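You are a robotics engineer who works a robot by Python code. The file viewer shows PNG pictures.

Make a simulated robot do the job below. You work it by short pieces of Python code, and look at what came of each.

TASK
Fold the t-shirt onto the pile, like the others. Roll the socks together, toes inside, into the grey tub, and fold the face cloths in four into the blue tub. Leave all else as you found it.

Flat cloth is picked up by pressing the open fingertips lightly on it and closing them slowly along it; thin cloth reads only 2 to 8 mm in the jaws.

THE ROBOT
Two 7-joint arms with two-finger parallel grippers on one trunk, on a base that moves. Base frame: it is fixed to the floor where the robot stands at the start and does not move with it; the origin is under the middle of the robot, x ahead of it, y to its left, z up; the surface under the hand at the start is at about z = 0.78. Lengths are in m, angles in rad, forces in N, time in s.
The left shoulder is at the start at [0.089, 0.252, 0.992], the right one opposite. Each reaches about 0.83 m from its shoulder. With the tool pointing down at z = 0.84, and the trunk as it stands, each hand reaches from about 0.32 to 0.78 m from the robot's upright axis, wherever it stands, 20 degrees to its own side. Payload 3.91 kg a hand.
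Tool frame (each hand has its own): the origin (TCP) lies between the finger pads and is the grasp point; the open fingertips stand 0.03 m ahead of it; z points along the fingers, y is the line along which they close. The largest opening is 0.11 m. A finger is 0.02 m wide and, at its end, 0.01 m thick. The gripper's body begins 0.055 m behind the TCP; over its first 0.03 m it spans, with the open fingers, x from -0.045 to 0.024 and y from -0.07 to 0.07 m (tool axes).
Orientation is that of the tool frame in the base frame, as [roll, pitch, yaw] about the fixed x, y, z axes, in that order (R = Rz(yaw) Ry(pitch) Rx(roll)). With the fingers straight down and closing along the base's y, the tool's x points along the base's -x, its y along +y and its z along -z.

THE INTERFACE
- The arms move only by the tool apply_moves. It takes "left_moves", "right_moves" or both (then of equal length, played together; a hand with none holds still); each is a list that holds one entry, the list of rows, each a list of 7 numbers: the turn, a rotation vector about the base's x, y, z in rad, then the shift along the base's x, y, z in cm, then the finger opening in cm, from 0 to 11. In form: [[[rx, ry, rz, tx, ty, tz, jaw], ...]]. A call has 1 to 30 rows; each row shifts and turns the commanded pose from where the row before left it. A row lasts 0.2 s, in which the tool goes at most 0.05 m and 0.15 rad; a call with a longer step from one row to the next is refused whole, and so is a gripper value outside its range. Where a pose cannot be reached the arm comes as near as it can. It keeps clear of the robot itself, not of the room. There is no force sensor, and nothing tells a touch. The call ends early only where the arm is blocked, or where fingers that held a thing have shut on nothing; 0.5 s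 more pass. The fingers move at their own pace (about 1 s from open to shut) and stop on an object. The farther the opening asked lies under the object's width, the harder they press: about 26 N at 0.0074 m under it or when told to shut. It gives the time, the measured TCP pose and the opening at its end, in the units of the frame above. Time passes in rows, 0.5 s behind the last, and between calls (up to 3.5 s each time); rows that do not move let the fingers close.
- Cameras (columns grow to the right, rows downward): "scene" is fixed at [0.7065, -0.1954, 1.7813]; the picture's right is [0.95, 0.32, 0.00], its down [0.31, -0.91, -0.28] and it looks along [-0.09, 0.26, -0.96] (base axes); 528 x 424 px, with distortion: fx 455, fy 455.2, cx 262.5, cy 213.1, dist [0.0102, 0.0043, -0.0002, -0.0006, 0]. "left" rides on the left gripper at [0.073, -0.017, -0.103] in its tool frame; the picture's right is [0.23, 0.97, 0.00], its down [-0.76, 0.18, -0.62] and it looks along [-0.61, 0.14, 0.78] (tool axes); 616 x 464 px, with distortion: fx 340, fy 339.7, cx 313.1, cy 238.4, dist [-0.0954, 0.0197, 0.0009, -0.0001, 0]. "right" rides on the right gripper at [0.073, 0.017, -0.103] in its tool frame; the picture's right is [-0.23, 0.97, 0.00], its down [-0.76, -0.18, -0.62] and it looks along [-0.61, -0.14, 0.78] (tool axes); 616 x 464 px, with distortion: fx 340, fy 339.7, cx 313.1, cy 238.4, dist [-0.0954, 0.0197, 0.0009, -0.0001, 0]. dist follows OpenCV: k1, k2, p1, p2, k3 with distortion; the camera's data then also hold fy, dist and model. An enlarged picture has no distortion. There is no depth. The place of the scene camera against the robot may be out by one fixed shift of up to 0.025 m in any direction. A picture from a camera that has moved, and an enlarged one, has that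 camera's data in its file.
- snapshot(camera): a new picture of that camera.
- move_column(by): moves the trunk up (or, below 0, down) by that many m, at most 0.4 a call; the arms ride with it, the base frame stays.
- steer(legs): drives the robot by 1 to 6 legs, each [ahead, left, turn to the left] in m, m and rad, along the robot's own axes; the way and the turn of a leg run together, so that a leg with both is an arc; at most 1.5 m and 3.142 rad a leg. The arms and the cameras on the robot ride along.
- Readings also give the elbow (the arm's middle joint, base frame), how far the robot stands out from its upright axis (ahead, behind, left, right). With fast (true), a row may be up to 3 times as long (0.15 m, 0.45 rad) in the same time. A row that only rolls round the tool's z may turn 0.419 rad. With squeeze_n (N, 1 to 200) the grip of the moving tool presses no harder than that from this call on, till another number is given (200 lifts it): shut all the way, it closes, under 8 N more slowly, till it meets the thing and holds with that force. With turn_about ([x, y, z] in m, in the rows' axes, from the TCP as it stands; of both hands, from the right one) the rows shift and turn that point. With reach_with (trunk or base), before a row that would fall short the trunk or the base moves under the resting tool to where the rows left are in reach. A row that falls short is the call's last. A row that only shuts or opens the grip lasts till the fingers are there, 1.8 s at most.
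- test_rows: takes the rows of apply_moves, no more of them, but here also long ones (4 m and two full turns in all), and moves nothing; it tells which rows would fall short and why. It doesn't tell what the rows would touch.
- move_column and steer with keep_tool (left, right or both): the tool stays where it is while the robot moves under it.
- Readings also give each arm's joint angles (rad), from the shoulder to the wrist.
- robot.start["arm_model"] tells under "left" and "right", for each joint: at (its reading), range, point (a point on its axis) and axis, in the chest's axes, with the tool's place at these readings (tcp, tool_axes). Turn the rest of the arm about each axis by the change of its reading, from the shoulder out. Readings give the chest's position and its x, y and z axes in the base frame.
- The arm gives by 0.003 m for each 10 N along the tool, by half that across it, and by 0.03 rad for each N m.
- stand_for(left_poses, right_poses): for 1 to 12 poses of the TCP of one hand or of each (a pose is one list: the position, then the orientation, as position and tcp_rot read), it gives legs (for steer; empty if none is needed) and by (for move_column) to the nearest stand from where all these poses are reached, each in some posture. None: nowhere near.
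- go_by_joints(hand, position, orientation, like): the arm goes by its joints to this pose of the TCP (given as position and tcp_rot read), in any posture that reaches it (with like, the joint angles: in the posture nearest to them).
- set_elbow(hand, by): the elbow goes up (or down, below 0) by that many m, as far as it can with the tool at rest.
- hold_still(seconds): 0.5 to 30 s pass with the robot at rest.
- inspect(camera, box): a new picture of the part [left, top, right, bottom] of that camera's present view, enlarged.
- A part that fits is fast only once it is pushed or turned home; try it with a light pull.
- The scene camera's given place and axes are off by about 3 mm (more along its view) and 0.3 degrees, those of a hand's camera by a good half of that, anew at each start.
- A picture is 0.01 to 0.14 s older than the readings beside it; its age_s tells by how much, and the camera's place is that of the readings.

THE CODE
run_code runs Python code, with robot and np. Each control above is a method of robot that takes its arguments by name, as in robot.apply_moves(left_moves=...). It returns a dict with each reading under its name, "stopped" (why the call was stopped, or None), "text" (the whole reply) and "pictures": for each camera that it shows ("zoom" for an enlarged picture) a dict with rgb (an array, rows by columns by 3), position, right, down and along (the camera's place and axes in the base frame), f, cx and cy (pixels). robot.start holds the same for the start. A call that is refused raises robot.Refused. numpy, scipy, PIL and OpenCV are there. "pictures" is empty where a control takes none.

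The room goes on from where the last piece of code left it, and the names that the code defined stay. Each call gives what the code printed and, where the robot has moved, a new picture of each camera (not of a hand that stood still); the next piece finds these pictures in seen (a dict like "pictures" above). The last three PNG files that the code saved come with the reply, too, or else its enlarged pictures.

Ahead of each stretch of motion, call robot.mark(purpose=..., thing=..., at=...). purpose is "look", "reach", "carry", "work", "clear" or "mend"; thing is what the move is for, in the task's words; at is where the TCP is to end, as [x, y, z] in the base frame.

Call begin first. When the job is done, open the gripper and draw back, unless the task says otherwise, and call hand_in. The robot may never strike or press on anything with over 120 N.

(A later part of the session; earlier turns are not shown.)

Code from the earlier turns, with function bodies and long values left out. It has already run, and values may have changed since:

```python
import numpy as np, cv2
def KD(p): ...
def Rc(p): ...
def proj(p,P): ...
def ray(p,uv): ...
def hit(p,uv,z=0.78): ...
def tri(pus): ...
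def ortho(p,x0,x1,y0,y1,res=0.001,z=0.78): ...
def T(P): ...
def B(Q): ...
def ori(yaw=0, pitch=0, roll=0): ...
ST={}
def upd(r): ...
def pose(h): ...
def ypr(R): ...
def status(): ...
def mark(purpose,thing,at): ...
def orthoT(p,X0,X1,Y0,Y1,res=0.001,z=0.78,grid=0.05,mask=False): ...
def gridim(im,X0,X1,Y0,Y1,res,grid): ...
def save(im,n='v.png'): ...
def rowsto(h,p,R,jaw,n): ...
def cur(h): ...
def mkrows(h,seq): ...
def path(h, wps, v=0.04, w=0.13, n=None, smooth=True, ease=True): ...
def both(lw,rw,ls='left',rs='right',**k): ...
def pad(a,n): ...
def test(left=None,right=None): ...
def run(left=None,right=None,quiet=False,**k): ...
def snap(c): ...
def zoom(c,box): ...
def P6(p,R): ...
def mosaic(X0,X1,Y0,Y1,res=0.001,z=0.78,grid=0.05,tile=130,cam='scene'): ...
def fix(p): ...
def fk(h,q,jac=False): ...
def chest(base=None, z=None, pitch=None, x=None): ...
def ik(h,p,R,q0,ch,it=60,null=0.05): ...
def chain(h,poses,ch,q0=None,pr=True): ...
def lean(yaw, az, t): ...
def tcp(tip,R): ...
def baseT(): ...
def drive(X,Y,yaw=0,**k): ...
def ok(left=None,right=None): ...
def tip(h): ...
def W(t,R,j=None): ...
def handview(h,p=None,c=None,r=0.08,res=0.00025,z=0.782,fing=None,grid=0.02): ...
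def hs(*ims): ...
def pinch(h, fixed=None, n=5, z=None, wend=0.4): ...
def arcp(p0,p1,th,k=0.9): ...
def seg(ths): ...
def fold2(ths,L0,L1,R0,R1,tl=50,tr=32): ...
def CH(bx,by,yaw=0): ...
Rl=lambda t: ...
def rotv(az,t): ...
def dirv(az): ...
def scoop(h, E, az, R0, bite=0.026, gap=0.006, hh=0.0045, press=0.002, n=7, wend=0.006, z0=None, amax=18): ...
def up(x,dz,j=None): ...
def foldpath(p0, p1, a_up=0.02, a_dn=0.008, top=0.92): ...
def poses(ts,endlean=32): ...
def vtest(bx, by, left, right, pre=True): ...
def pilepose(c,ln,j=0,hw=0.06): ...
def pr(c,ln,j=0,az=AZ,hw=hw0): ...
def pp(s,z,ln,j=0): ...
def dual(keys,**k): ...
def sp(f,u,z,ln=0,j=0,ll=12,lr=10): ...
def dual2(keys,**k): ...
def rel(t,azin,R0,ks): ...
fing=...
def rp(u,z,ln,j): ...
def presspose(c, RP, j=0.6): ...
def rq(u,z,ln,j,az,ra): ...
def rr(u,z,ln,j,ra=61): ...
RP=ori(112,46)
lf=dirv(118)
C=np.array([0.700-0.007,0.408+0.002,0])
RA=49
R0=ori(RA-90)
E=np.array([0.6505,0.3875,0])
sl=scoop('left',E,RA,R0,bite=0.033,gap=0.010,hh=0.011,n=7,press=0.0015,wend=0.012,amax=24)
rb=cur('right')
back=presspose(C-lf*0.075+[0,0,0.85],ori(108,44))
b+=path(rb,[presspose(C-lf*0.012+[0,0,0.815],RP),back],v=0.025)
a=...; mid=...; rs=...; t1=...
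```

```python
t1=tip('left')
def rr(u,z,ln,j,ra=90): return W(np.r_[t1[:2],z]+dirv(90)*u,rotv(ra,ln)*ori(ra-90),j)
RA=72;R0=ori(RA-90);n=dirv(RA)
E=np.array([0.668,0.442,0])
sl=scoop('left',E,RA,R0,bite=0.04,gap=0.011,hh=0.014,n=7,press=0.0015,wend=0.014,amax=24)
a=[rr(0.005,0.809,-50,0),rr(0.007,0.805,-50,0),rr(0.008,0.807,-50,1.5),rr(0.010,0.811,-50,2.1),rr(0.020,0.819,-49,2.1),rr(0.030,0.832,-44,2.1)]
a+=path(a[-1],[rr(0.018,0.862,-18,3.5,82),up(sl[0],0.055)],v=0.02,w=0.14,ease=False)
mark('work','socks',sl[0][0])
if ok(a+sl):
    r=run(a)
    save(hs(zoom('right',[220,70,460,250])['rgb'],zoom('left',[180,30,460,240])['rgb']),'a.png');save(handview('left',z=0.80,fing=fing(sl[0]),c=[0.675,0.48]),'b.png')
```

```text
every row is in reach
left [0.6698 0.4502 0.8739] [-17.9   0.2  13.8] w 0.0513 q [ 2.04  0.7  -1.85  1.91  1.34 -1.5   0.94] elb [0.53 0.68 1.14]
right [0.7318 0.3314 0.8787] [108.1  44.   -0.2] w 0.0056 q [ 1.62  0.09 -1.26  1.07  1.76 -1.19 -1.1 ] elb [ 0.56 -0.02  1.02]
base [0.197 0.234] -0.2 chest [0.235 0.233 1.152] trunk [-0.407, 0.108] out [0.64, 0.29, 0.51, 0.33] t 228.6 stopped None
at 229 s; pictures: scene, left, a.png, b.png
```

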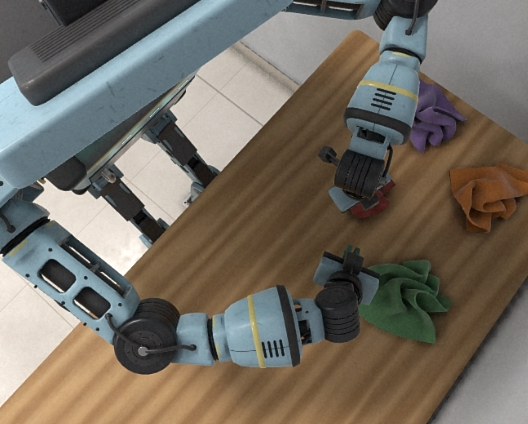

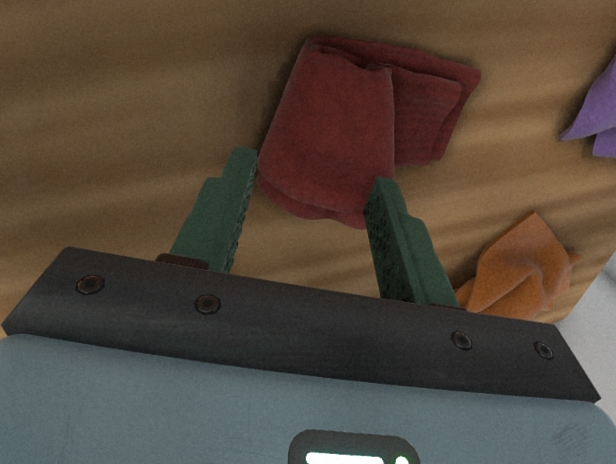

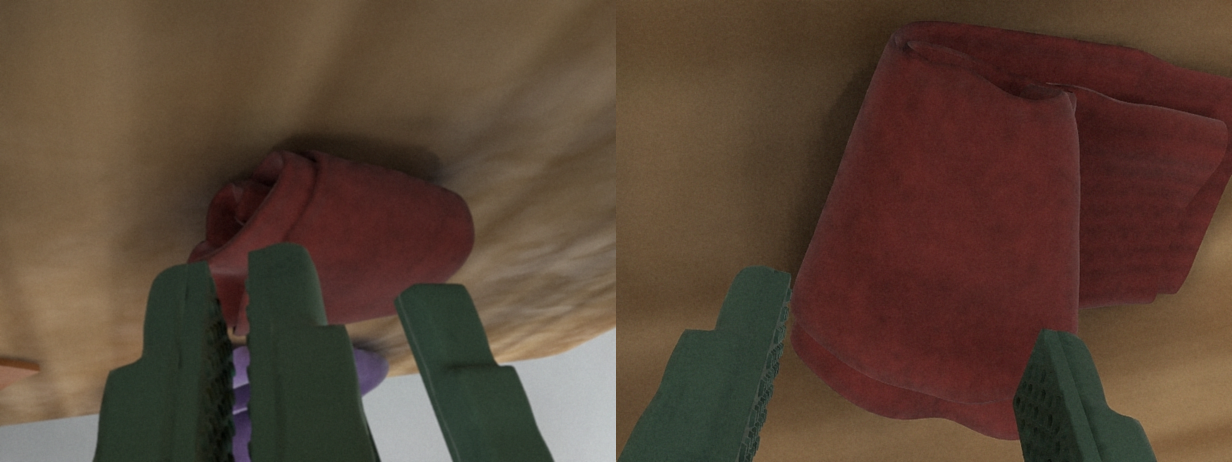

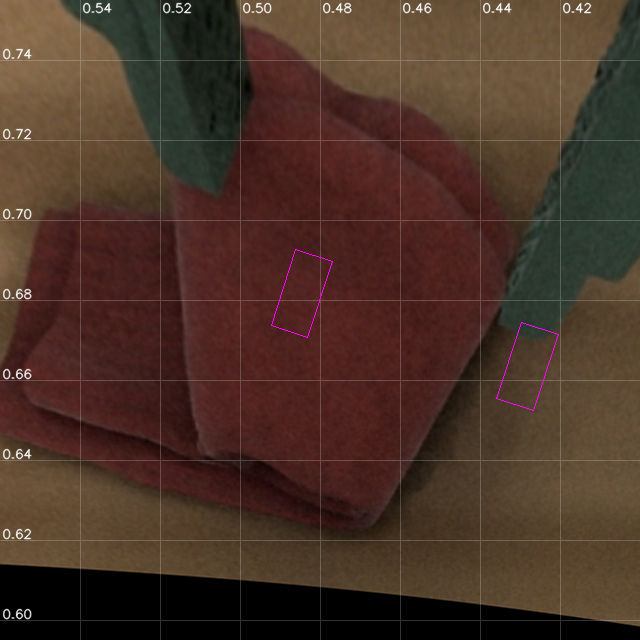

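```python
RA=70;R0=ori(RA-90);n=dirv(RA)
E=np.array([0.664,0.4445,0])
sl=scoop('left',E,RA,R0,bite=0.040,gap=0.011,hh=0.013,n=7,press=0.0015,wend=0.014,amax=24)
a=path('left',[up(sl[0],0.025),up(sl[0],0.008),sl[0]],v=0.02)+[sl[0]]+sl[1:]+[sl[-1]]
mark('work','socks',sl[-1][0])
if ok(a):
  r=run(a,quiet=True);t0=tip('left');print(t0,ST['left_width'])
  im1=hs(zoom('right',[220,70,460,250])['rgb'],zoom('left',[180,30,460,240])['rgb'])
  t1=np.array([0.686,0.552,0.814])
  a=path('left',[rs(mid(0.04,0.806),20,0,70),rs(mid(0.22,0.828),0,0,73),rs(mid(0.53,0.837),-24,0,78),rs(mid(0.84,0.828),-42,0,82),rs(t1,-50,0,84)],v=0.014,w=0.14)
  mark('work','socks',a[-1][0])
  if ST['left_width']>0.005 and ok(a):
    r=run(a)
    save(np.vstack([im1,hs(zoom('right',[220,70,460,250])['rgb'],zoom('left',[180,30,460,240])['rgb'])]),'a.png');save(mosaic(0.57,0.77,0.42,0.68,0.0003,z=0.80,grid=0.02,tile=90),'b.png')
```

```text
every row is in reach
left off by [-0.     -0.0013  0.0029] 0.004
[0.67555062 0.47482916 0.79363919] 0.0133
every row is in reach
left [0.6882 0.5753 0.8342] [ -5.8  -0.  -50.3] w 0.0121 q [ 1.61  1.08 -1.54  1.32  2.4  -1.22 -0.2 ] elb [0.42 0.76 1.07]
right [0.7319 0.3311 0.8787] [108.1  44.   -0.2] w 0.0056 q [ 1.62  0.09 -1.26  1.07  1.76 -1.19 -1.1 ] elb [ 0.56 -0.02  1.02]
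base [0.197 0.234] -0.2 chest [0.235 0.232 1.152] trunk [-0.407, 0.108] out [0.64, 0.29, 0.6, 0.33] t 234.1 stopped None
at 235 s; pictures: scene, left, a.png, b.png
```

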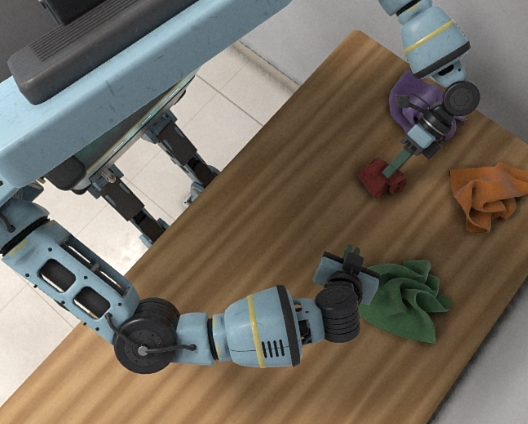

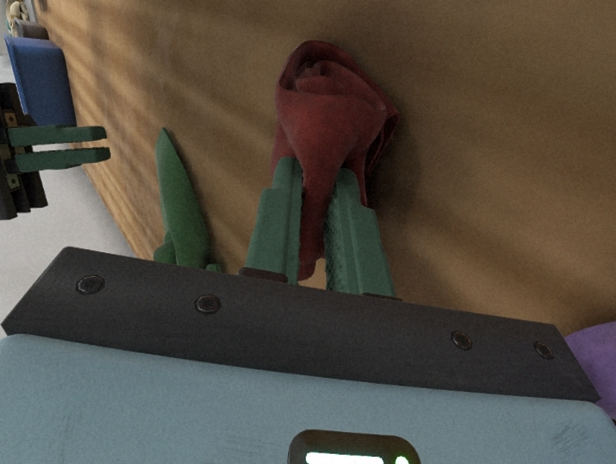

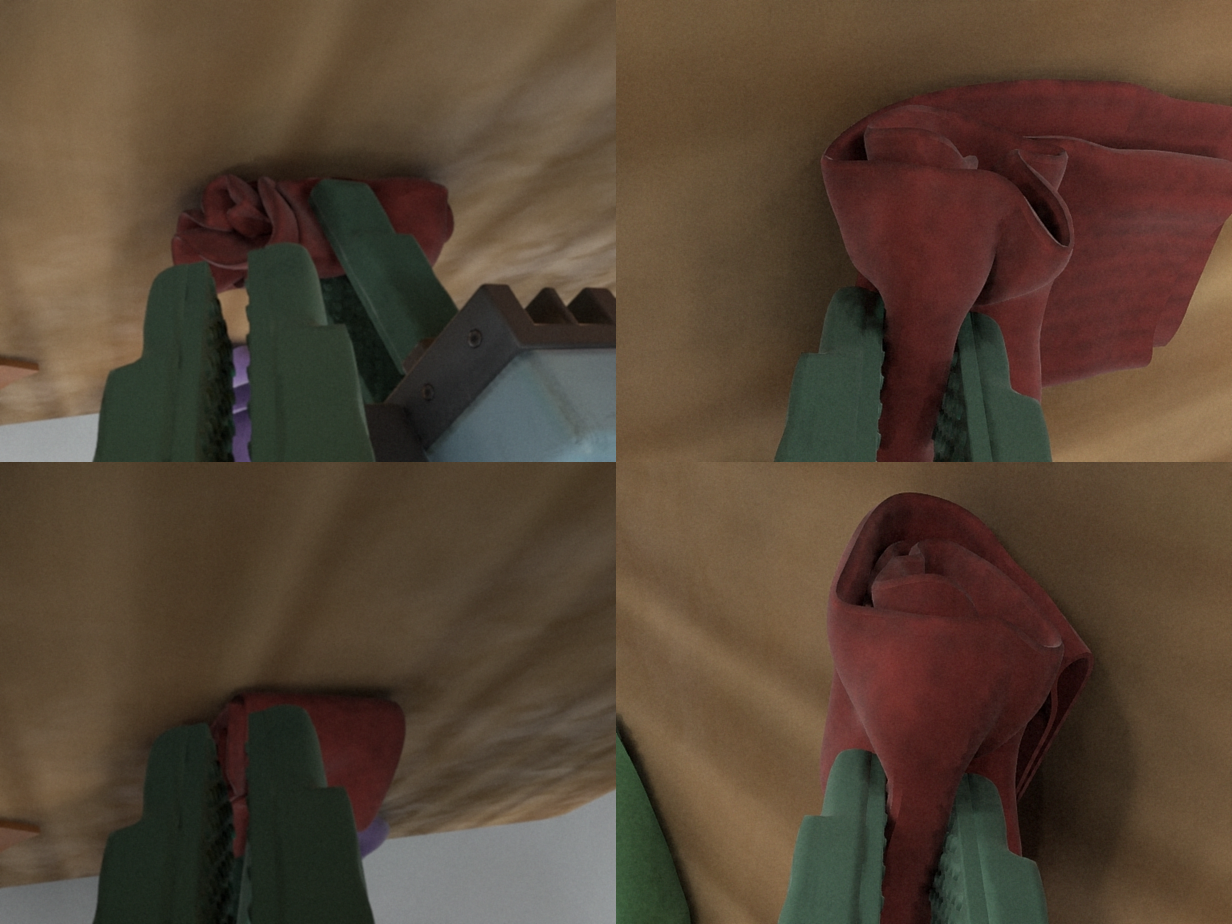

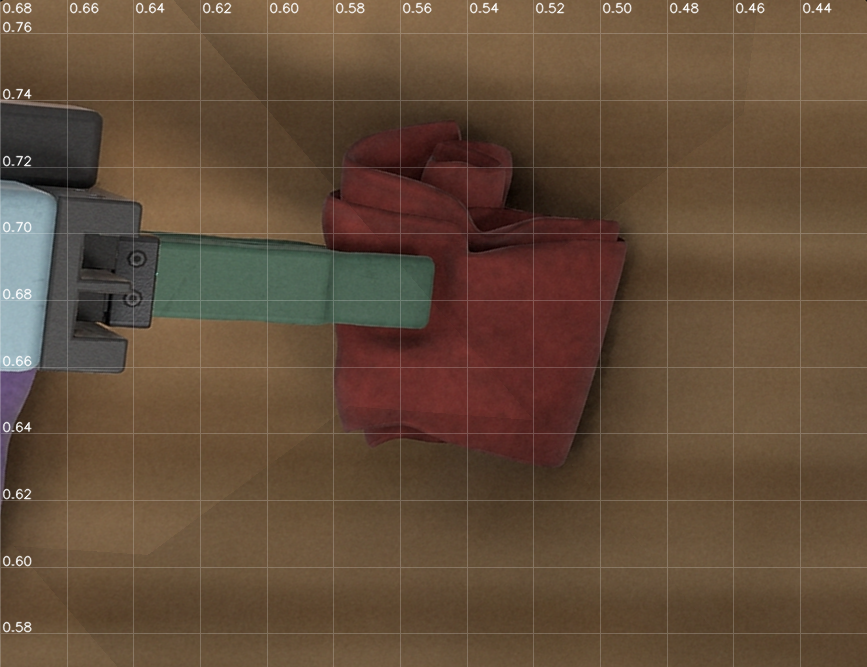

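```python
t1=tip('left')
def rr(u,z,ln,j,ra=84): return W(np.r_[t1[:2],z]+dirv(84)*u,rotv(ra,ln)*ori(ra-90),j)
a=[rr(-0.002,0.809,-50,0),rr(-0.001,0.811,-50,2.0),rr(0.002,0.815,-50,2.7),rr(0.013,0.825,-49,2.7),rr(0.023,0.84,-44,2.7)]
a+=path(a[-1],[rr(0.012,0.868,-18,6,84),rr(-0.012,0.86,10,9.5,82)],v=0.02,w=0.14,ease=False)
b=path('right',[W([0.70,0.22,0.93],ori(90,25),3),W([0.60,-0.03,1.0],ori(55,0),3)],v=0.035,n=len(a))
mark('reach','socks',a[-1][0])
if ok(a,b):
    r=run(a,b)
    save(zoom('left',[160,20,480,260])['rgb'],'a.png');save(handview('left',z=0.803,c=[0.68,0.54]),'b.png')
```

```text
every row is in reach
left [0.6833 0.5357 0.8902] [-8.  -0.1  9.9] w 0.0954 q [ 2.05  0.92 -1.81  1.86  1.41 -1.49  0.83] elb [0.48 0.73 1.14]
right [ 0.5995 -0.0305  1.0303] [55.2  0.2  0.1] w 0.0306 q [ 2.06  1.04 -1.35  2.16  1.72 -1.76  0.18] elb [ 0.45 -0.29  1.16]
base [0.197 0.234] -0.2 chest [0.235 0.232 1.153] trunk [-0.407, 0.108] out [0.54, 0.29, 0.57, 0.59] t 238.3 stopped None
at 238 s; pictures: scene, right, left, a.png, b.png
```

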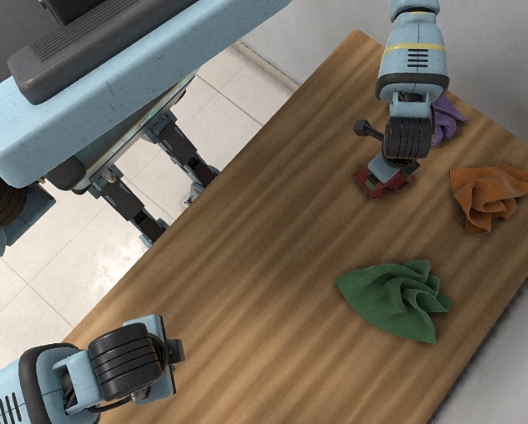

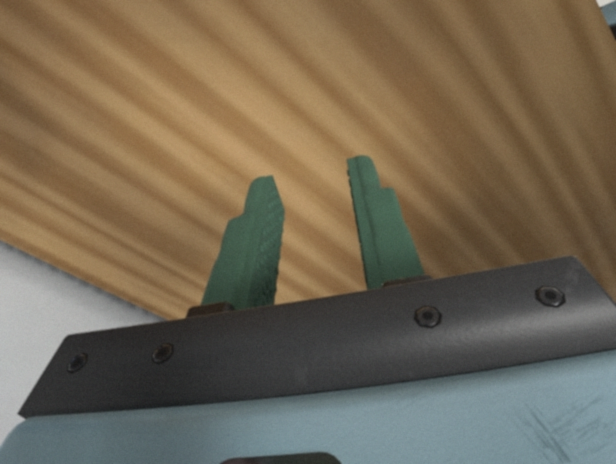

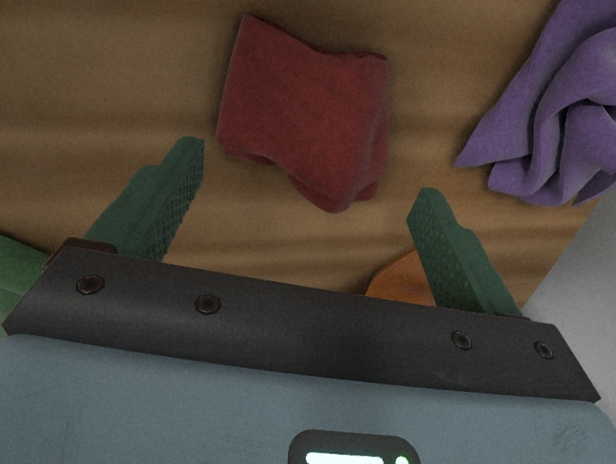

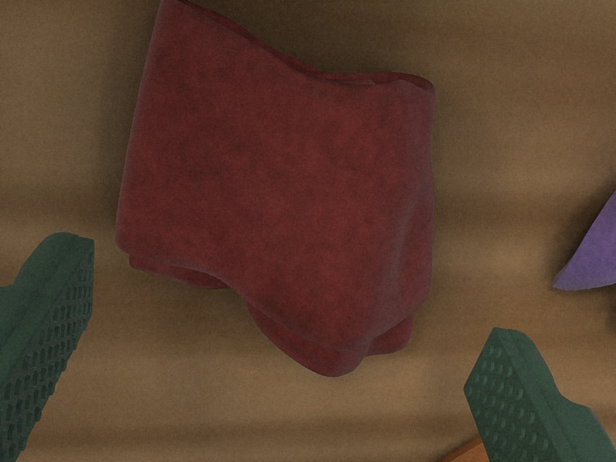

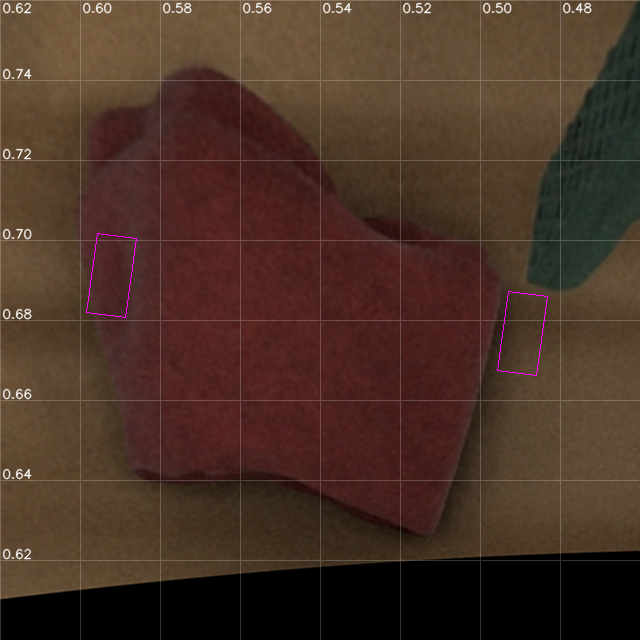

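```python
RA=86;R0=ori(RA-90);n=dirv(RA)
F=np.array([0.681,0.602,0.784])   # front finger's pad
def gp(w,dz=0,back=0): return W(F-n*(w/200+back)+[0,0,dz],R0,w)
a=path('left',[gp(10.8,0.045),gp(10.8,0.012),gp(10.8,0.0)],v=0.022)
a+=[gp(w,0,bk) for w,bk in [(9.6,0.001),(8.4,0.002),(7.2,0.004),(6.0,0.006),(5.0,0.008),(4.0,0.010),(4.0,0.010)]]
mark('reach','socks',a[-1][0])
if ok(a):
    r=run(a)
    save(zoom('left',[160,20,480,260])['rgb'],'a.png');save(mosaic(0.59,0.77,0.48,0.66,0.0003,z=0.81,grid=0.02,tile=90),'b.png')
```

```text
every row is in reach
left [0.6779 0.5723 0.8152] [-4.2 -0.  -0. ] w 0.0396 q [ 1.89  1.02 -1.81  1.75  1.43 -1.24  0.7 ] elb [0.45 0.75 1.11]
right [ 0.5996 -0.0301  1.0302] [55.3  0.1  0.1] w 0.0306 q [ 2.06  1.03 -1.35  2.16  1.72 -1.76  0.18] elb [ 0.45 -0.29  1.16]
base [0.197 0.234] -0.2 chest [0.235 0.232 1.153] trunk [-0.407, 0.108] out [0.54, 0.29, 0.59, 0.59] t 241.3 stopped None
at 242 s; pictures: scene, left, a.png, b.png
```

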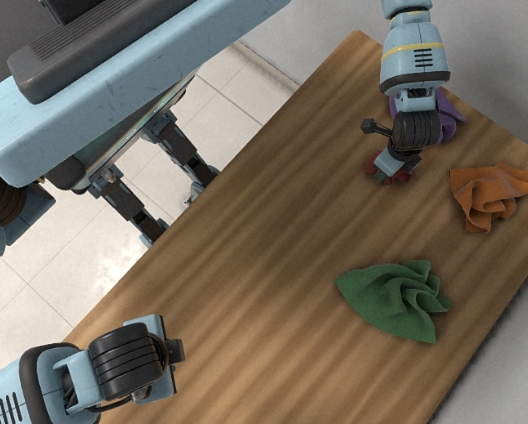

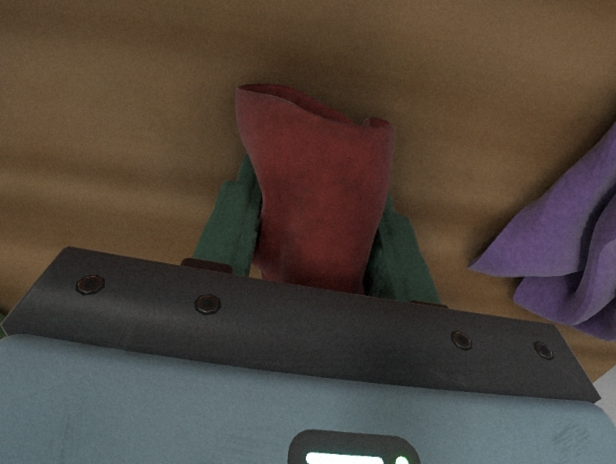

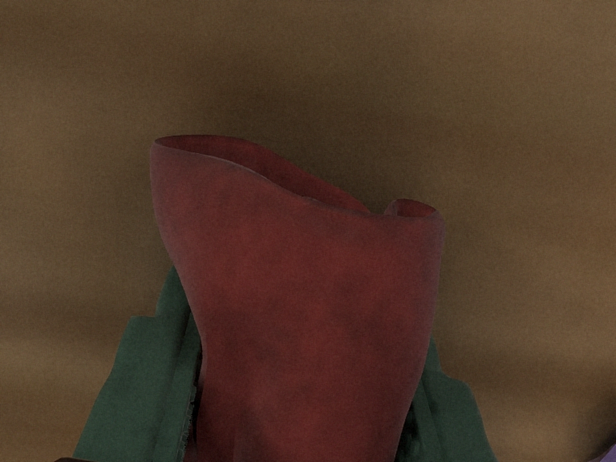

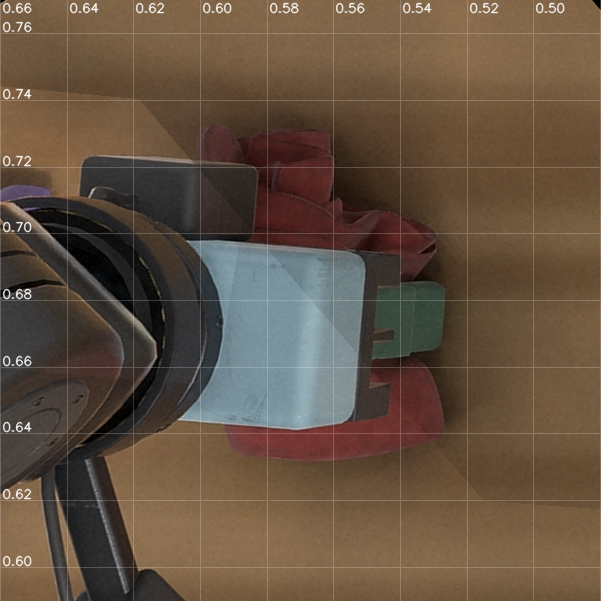

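```python
p_,R_,_=cur('left')
a=[(p_,R_,3.2),(p_,R_,2.5)]
a+=path(a[-1],[(p_+[0,0,0.05],R_,2.5),W([0.70,0.52,0.91],ori(-4),2.5),W([0.73,0.42,0.965],ori(-4),2.5)],v=0.03)
mark('carry','socks',a[-1][0])
if ok(a):
    r=run(a);save(zoom('left',[160,20,480,260])['rgb'],'a.png')
for b_ in [(0.2,-0.42,-30),(0.22,-0.44,-25),(0.2,-0.45,-30)]:
    print(b_);chain('left',[W([0.81,-0.635,0.95],ori(-30)),W([0.81,-0.635,0.79],ori(-30))],CH(*b_))
```

```text
every row is in reach
left [0.7292 0.4206 0.9954] [-4.3 -0.2 -0.1] w 0.0245 q [ 2.17  0.64 -1.65  1.63  1.69 -1.57  0.91] elb [0.54 0.66 1.18]
right [ 0.5997 -0.03    1.0301] [55.3  0.1  0.1] w 0.0306 q [ 2.06  1.03 -1.35  2.16  1.72 -1.76  0.18] elb [ 0.45 -0.29  1.16]
base [0.197 0.234] -0.2 chest [0.235 0.232 1.153] trunk [-0.407, 0.108] out [0.59, 0.29, 0.5, 0.59] t 244.7 stopped None
(0.2, -0.42, -30)
l [ 0.81 -0.64  0.98] [-30.  -0.   0.] q [ 2.11  0.23 -1.66  0.95  1.68 -1.56  0.72] err 0.000 margin 0.45 j6 elb [ 0.68 -0.35  1.17]
l [ 0.81 -0.64  0.82] [-30.  -0.   0.] q [ 1.8   0.18 -1.57  0.82  1.43 -1.39  0.66] err 0.000 margin 0.58 j2 elb [ 0.67 -0.37  1.07]
(0.22, -0.44, -25)
l [ 0.81 -0.64  0.98] [-30.  -0.   0.] q [ 2.12  0.17 -1.67  1.    1.69 -1.55  0.74] err 0.000 margin 0.45 j6 elb [ 0.69 -0.35  1.17]
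l [ 0.81 -0.64  0.82] [-30.  -0.   0.] q [ 1.8   0.12 -1.58  0.88  1.42 -1.39  0.69] err 0.000 margin 0.52 j2 elb [ 0.68 -0.36  1.07]
(0.2, -0.45, -30)
l [ 0.81 -0.64  0.98] [-30.  -0.   0.] q [ 2.13  0.34 -1.68  1.11  1.69 -1.55  0.76] err 0.000 margin 0.46 j6 elb [ 0.69 -0.35  1.17]
l [ 0.81 -0.64  0.82] [-30.  -0.   0.] q [ 1.8   0.29 -1.59  1.    1.43 -1.39  0.72] err 0.000 margin 0.62 j6 elb [ 0.68 -0.36  1.07]
at 245 s; pictures: scene, left, a.png
```

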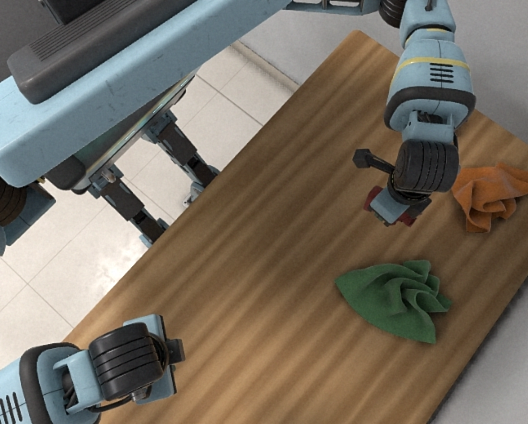

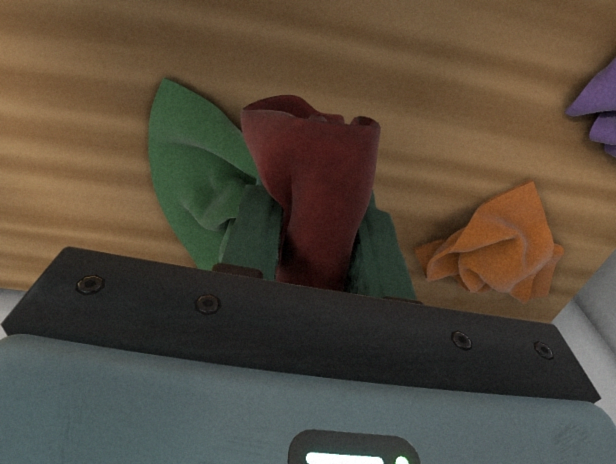

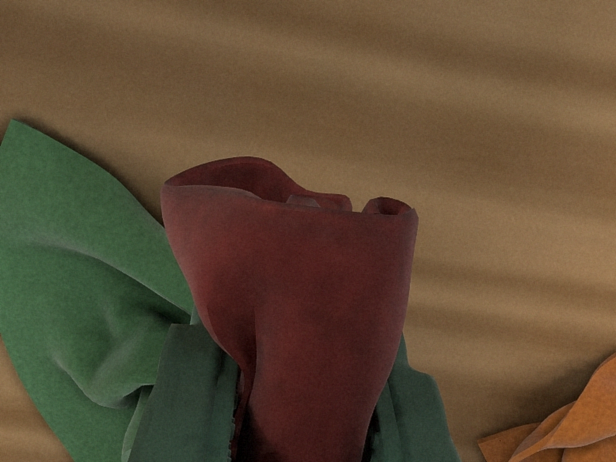

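```python
P14=snap('left');zo14=zoom('left',[400,165,590,315]);zg14=zoom('left',[130,60,330,280])
mark('carry','socks',[0.81,-0.635,0.98])
r=drive(0.2,-0.42,-28);status()
a=path('left',[W([0.812,-0.63,0.92],ori(-30),2.5)],v=0.035)
if ok(a):
    r=run(a);save(handview('left',z=0.838,r=0.14,res=0.0004),'a.png')
```

```text
base [  0.193  -0.421 -27.655]
left [ 0.7579 -0.5088  0.9956] [-31.6  -0.1  -0.1] w 0.0243 q [ 2.17  0.64 -1.65  1.63  1.68 -1.57  0.92] elb [ 0.7  -0.21  1.18]
right [ 0.4329 -0.8458  1.0303] [27.4  0.1  0.1] w 0.0306 q [ 2.06  1.03 -1.35  2.16  1.72 -1.76  0.18] elb [ 0.18 -1.01  1.16]
base [ 0.193 -0.421] -27.7 chest [ 0.233 -0.444  1.153] trunk [-0.407, 0.107] out [0.59, 0.29, 0.5, 0.59] t 251.0 stopped None
every row is in reach
left [ 0.8121 -0.6302  0.9496] [-30.   -0.3  -0.1] w 0.0243 q [ 2.05  0.2  -1.63  0.92  1.63 -1.54  0.69] elb [ 0.68 -0.35  1.15]
right [ 0.433  -0.8462  1.0302] [27.5  0.1  0.1] w 0.0306 q [ 2.06  1.03 -1.35  2.16  1.72 -1.76  0.18] elb [ 0.18 -1.01  1.16]
base [ 0.193 -0.421] -27.7 chest [ 0.233 -0.444  1.153] trunk [-0.407, 0.107] out [0.7, 0.29, 0.36, 0.59] t 252.6 stopped None
at 253 s; pictures: scene, right, left, a.png
```

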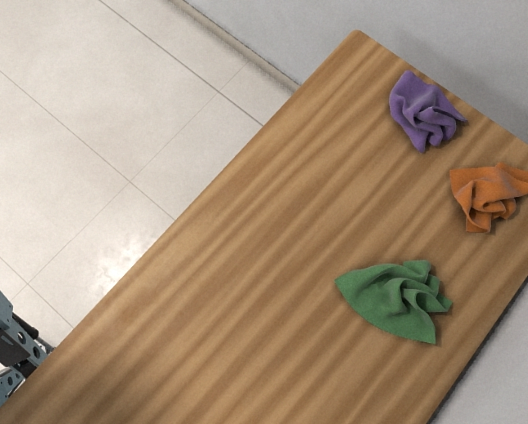

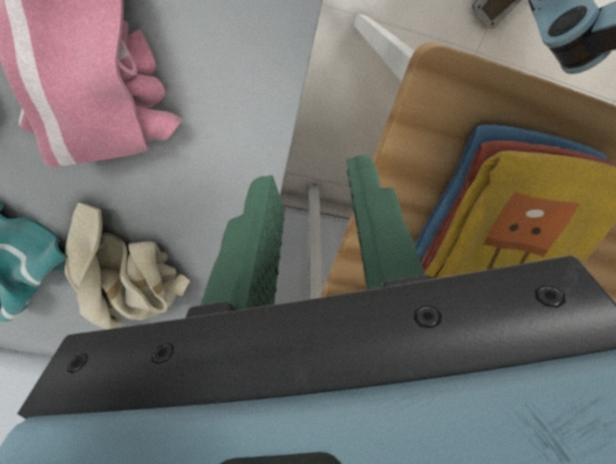

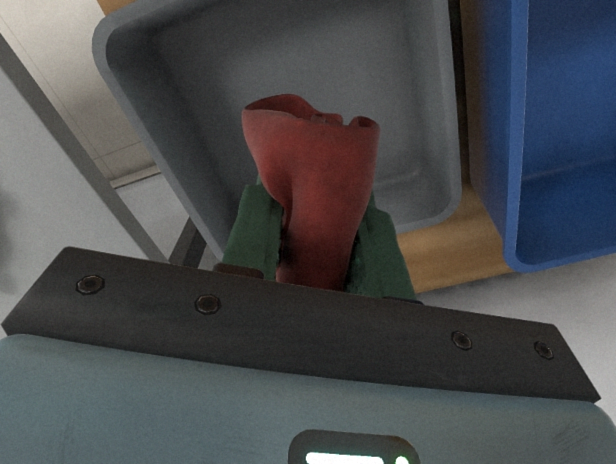

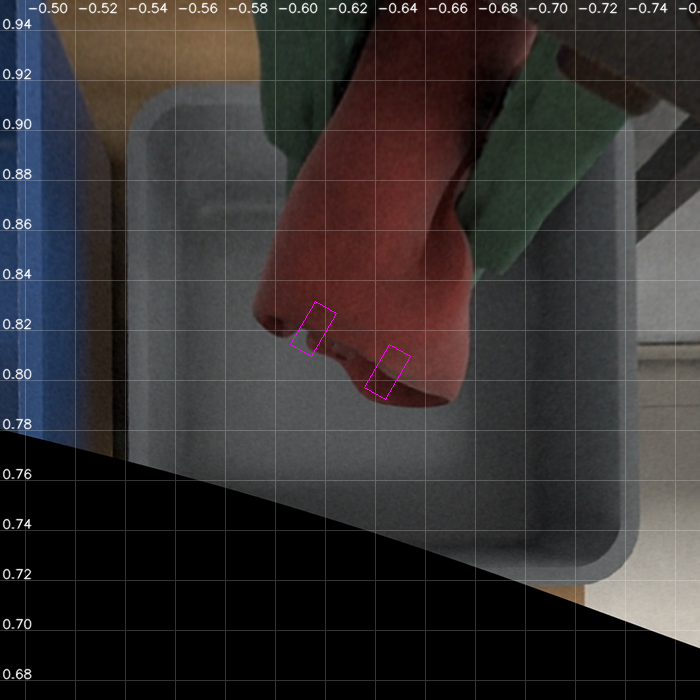

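```python
Rg=ori(-12);n=dirv(78);Cg=np.array([0.812,-0.662,0])
a=path('left',[W(Cg+n*0.034+[0,0,0.85],Rg,2.5),W(Cg+n*0.028+[0,0,0.818],Rg,2.5),W(Cg+n*0.008+[0,0,0.80],rotv(78,-4)*Rg,2.5),W(Cg+[0,0,0.794],rotv(78,-7)*Rg,2.5)],v=0.022)
mark('carry','socks',a[-1][0])
if ok(a):
    r=run(a);im1=zoom('left',[160,20,480,260])['rgb']
    Rk=rotv(78,-7)*Rg
    a=[W(Cg+[0,0,0.795],Rk,4.0),W(Cg+[0,0,0.796],Rk,5.5),W(Cg+n*0.002+[0,0,0.797],Rk,6.8),W(Cg+n*0.004+[0,0,0.80],Rk,7.4)]
    a+=path(a[-1],[W(Cg+n*0.008+[0,0,0.84],rotv(78,-4)*Rg,7.4),W(Cg+n*0.012+[0.0,0,0.90],Rg,7.4),W([0.80,-0.62,0.94],ori(-25,8),7.4)],v=0.025,ease=False)
    mark('clear','socks',a[-1][0])
    if ok(a):
        r=run(a);save(hs(im1,zoom('left',[160,0,480,240])['rgb']),'a.png');save(handview('left',z=0.81,c=[0.815,-0.645],r=0.11,res=0.0003),'b.png')
```

```text
every row is in reach
left [ 0.8131 -0.6587  0.8235] [-11.9  -0.   -7. ] w 0.0243 q [ 1.83  0.1  -1.63  0.7   1.58 -1.27  0.88] elb [ 0.66 -0.38  1.08]
right [ 0.4329 -0.8462  1.0302] [27.5  0.1  0.1] w 0.0306 q [ 2.06  1.03 -1.35  2.16  1.72 -1.76  0.18] elb [ 0.18 -1.01  1.16]
base [ 0.193 -0.421] -27.7 chest [ 0.233 -0.444  1.153] trunk [-0.407, 0.107] out [0.7, 0.29, 0.32, 0.59] t 254.6 stopped None
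every row is in reach
left [ 0.7963 -0.618   0.9695] [-24.8   8.1  -0.1] w 0.0736 q [ 2.12  0.34 -1.68  1.25  1.56 -1.44  0.97] elb [ 0.69 -0.31  1.17]
right [ 0.4332 -0.8466  1.0301] [27.4  0.1  0.1] w 0.0306 q [ 2.06  1.03 -1.35  2.16  1.72 -1.76  0.18] elb [ 0.18 -1.01  1.16]
base [ 0.193 -0.421] -27.7 chest [ 0.233 -0.444  1.153] trunk [-0.407, 0.107] out [0.66, 0.29, 0.4, 0.59] t 258.0 stopped None
at 258 s; pictures: scene, left, a.png, b.png
```

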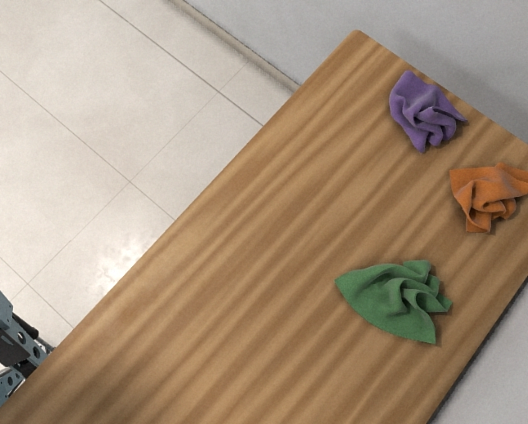

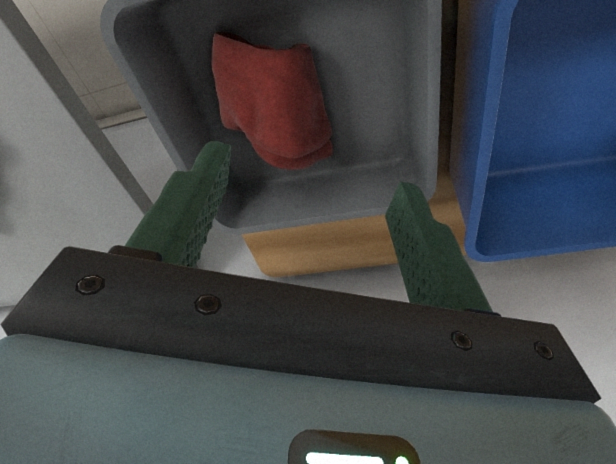

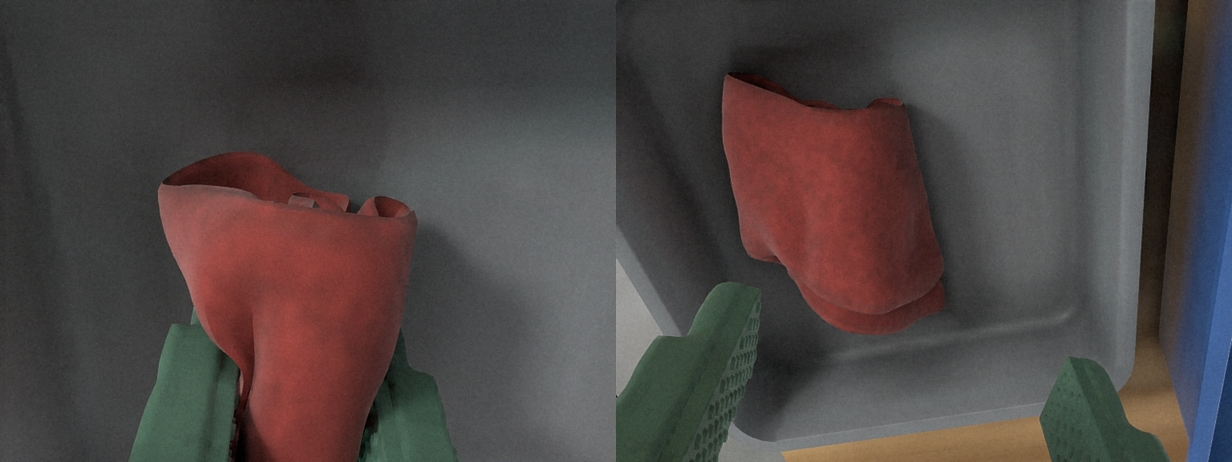

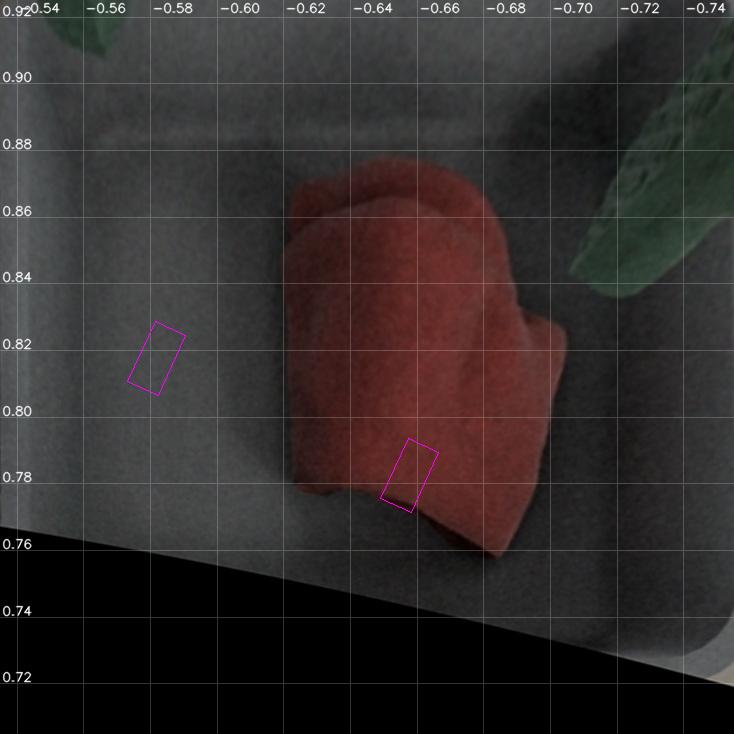

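```python
save(mosaic(0.72,1.02,0.25,0.5,0.0003,z=0.785,grid=0.02,tile=88),'a.png')
save(mosaic(0.53,1.0,0.55,0.87,0.0004,z=0.785,grid=0.02,tile=88),'b.png')
save(hs(zo14['rgb'],orthoT(zo14,0.76,1.04,0.54,0.86,0.0006,z=0.79,grid=0.02)),'c.png')
```

```text
at 258 s; pictures: a.png, b.png, c.png
```

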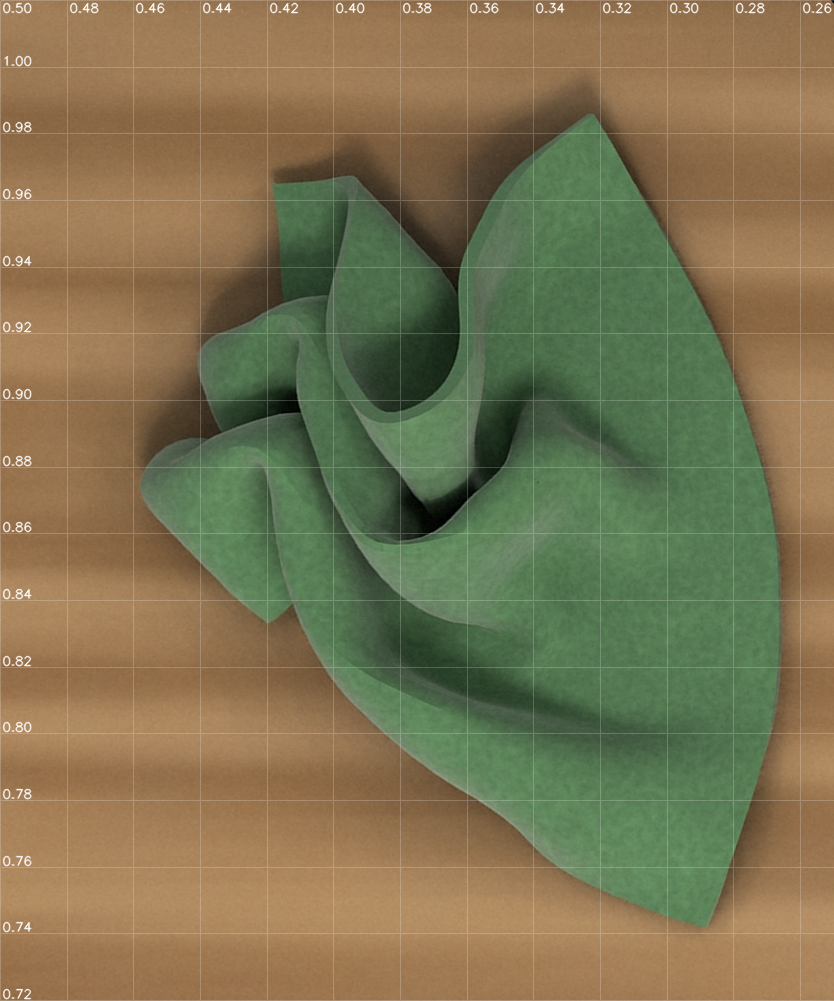

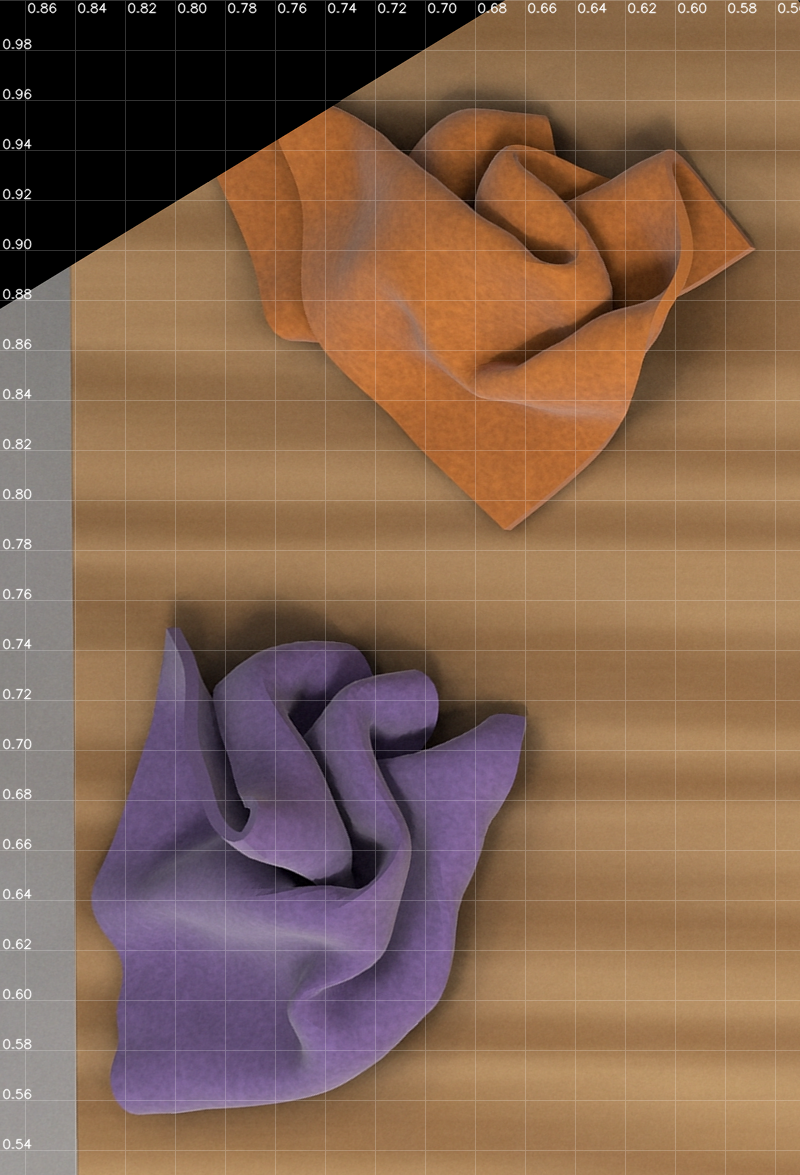

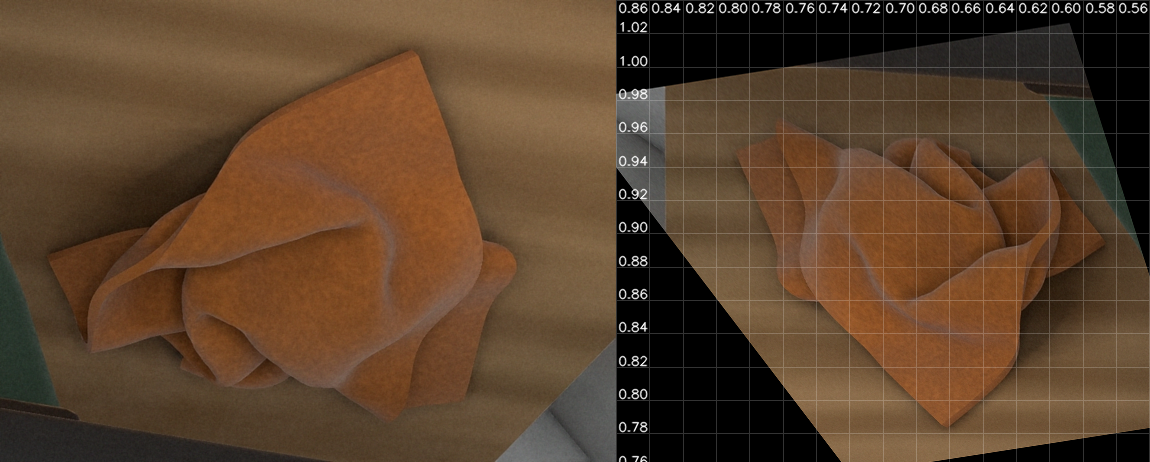

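```python
mark('reach','green face cloth',[0.96,0.32,0.86])
r=drive(0.285,0.195,0);status()
HH=0.0022
RLg=rotv(30,8)*ori(30);RRg=rotv(-18,10)*ori(-18)
sl=scoop('left',[0.968,0.312],120,RLg,bite=0.026,gap=0.008,hh=HH,n=6,z0=0.7834,press=0.0025)
sr=scoop('right',[0.755,0.284],72,RRg,bite=0.026,gap=0.008,hh=HH,n=6,z0=0.7825,press=0.0025)
a,b=both([up(sl[0],0.05)],[up(sr[0],0.05)],v=0.045,w=0.14)
ok(a+[sl[0],sl[-1]],b+[sr[0],sr[-1]])
```

```text
base [ 0.289  0.191 -0.096]
left [0.913  0.297  0.9696] [ 2.7  8.1 -0.1] w 0.0736 q [ 2.12  0.34 -1.68  1.25  1.56 -1.44  0.98] elb [0.68 0.52 1.17]
right [ 0.6965 -0.0738  1.0299] [54.9  0.1  0.1] w 0.0306 q [ 2.06  1.03 -1.35  2.16  1.72 -1.76  0.18] elb [ 0.54 -0.33  1.16]
base [0.289 0.191] -0.1 chest [0.333 0.19  1.153] trunk [-0.407, 0.107] out [0.66, 0.29, 0.4, 0.59] t 264.0 stopped None
every row is in reach
at 264 s; pictures: scene, right, left
```

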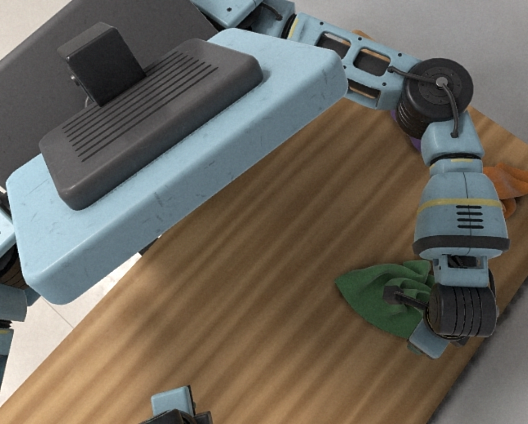

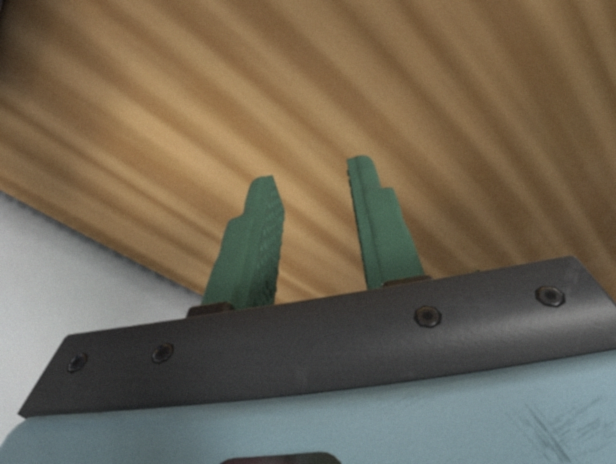

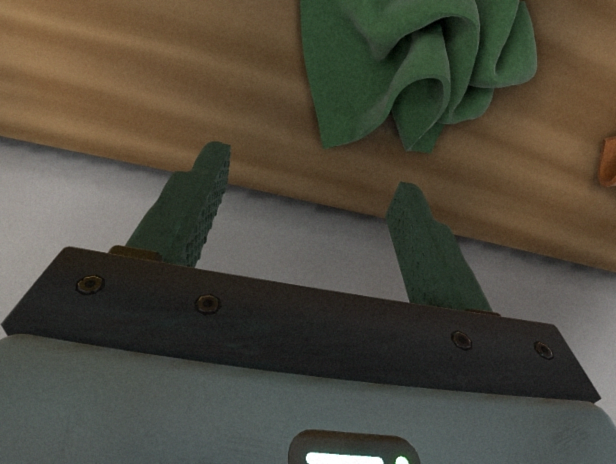

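```python
r=run(a,b)
save(hs(handview('left',z=0.784,fing=fing(sl[0]),r=0.06,res=0.0002),handview('right',z=0.783,fing=fing(sr[0]),r=0.06,res=0.0002)),'a.png')
```

```text
left [0.9609 0.3163 0.8614] [29.8  8.1  3.2] w 0.0355 q [ 1.93  0.13 -1.73  0.77  1.47 -1.38  1.2 ] elb [0.68 0.45 1.11]
right [0.7523 0.2929 0.861 ] [-18.4   9.9   3.1] w 0.0337 q [ 1.79 -0.07 -1.59  1.44  1.15 -1.53  1.83] elb [ 0.67 -0.01  1.07]
base [0.289 0.191] -0.1 chest [0.333 0.19  1.153] trunk [-0.407, 0.107] out [0.71, 0.29, 0.34, 0.31] t 266.6 stopped None
at 267 s; pictures: scene, right, left, a.png
```

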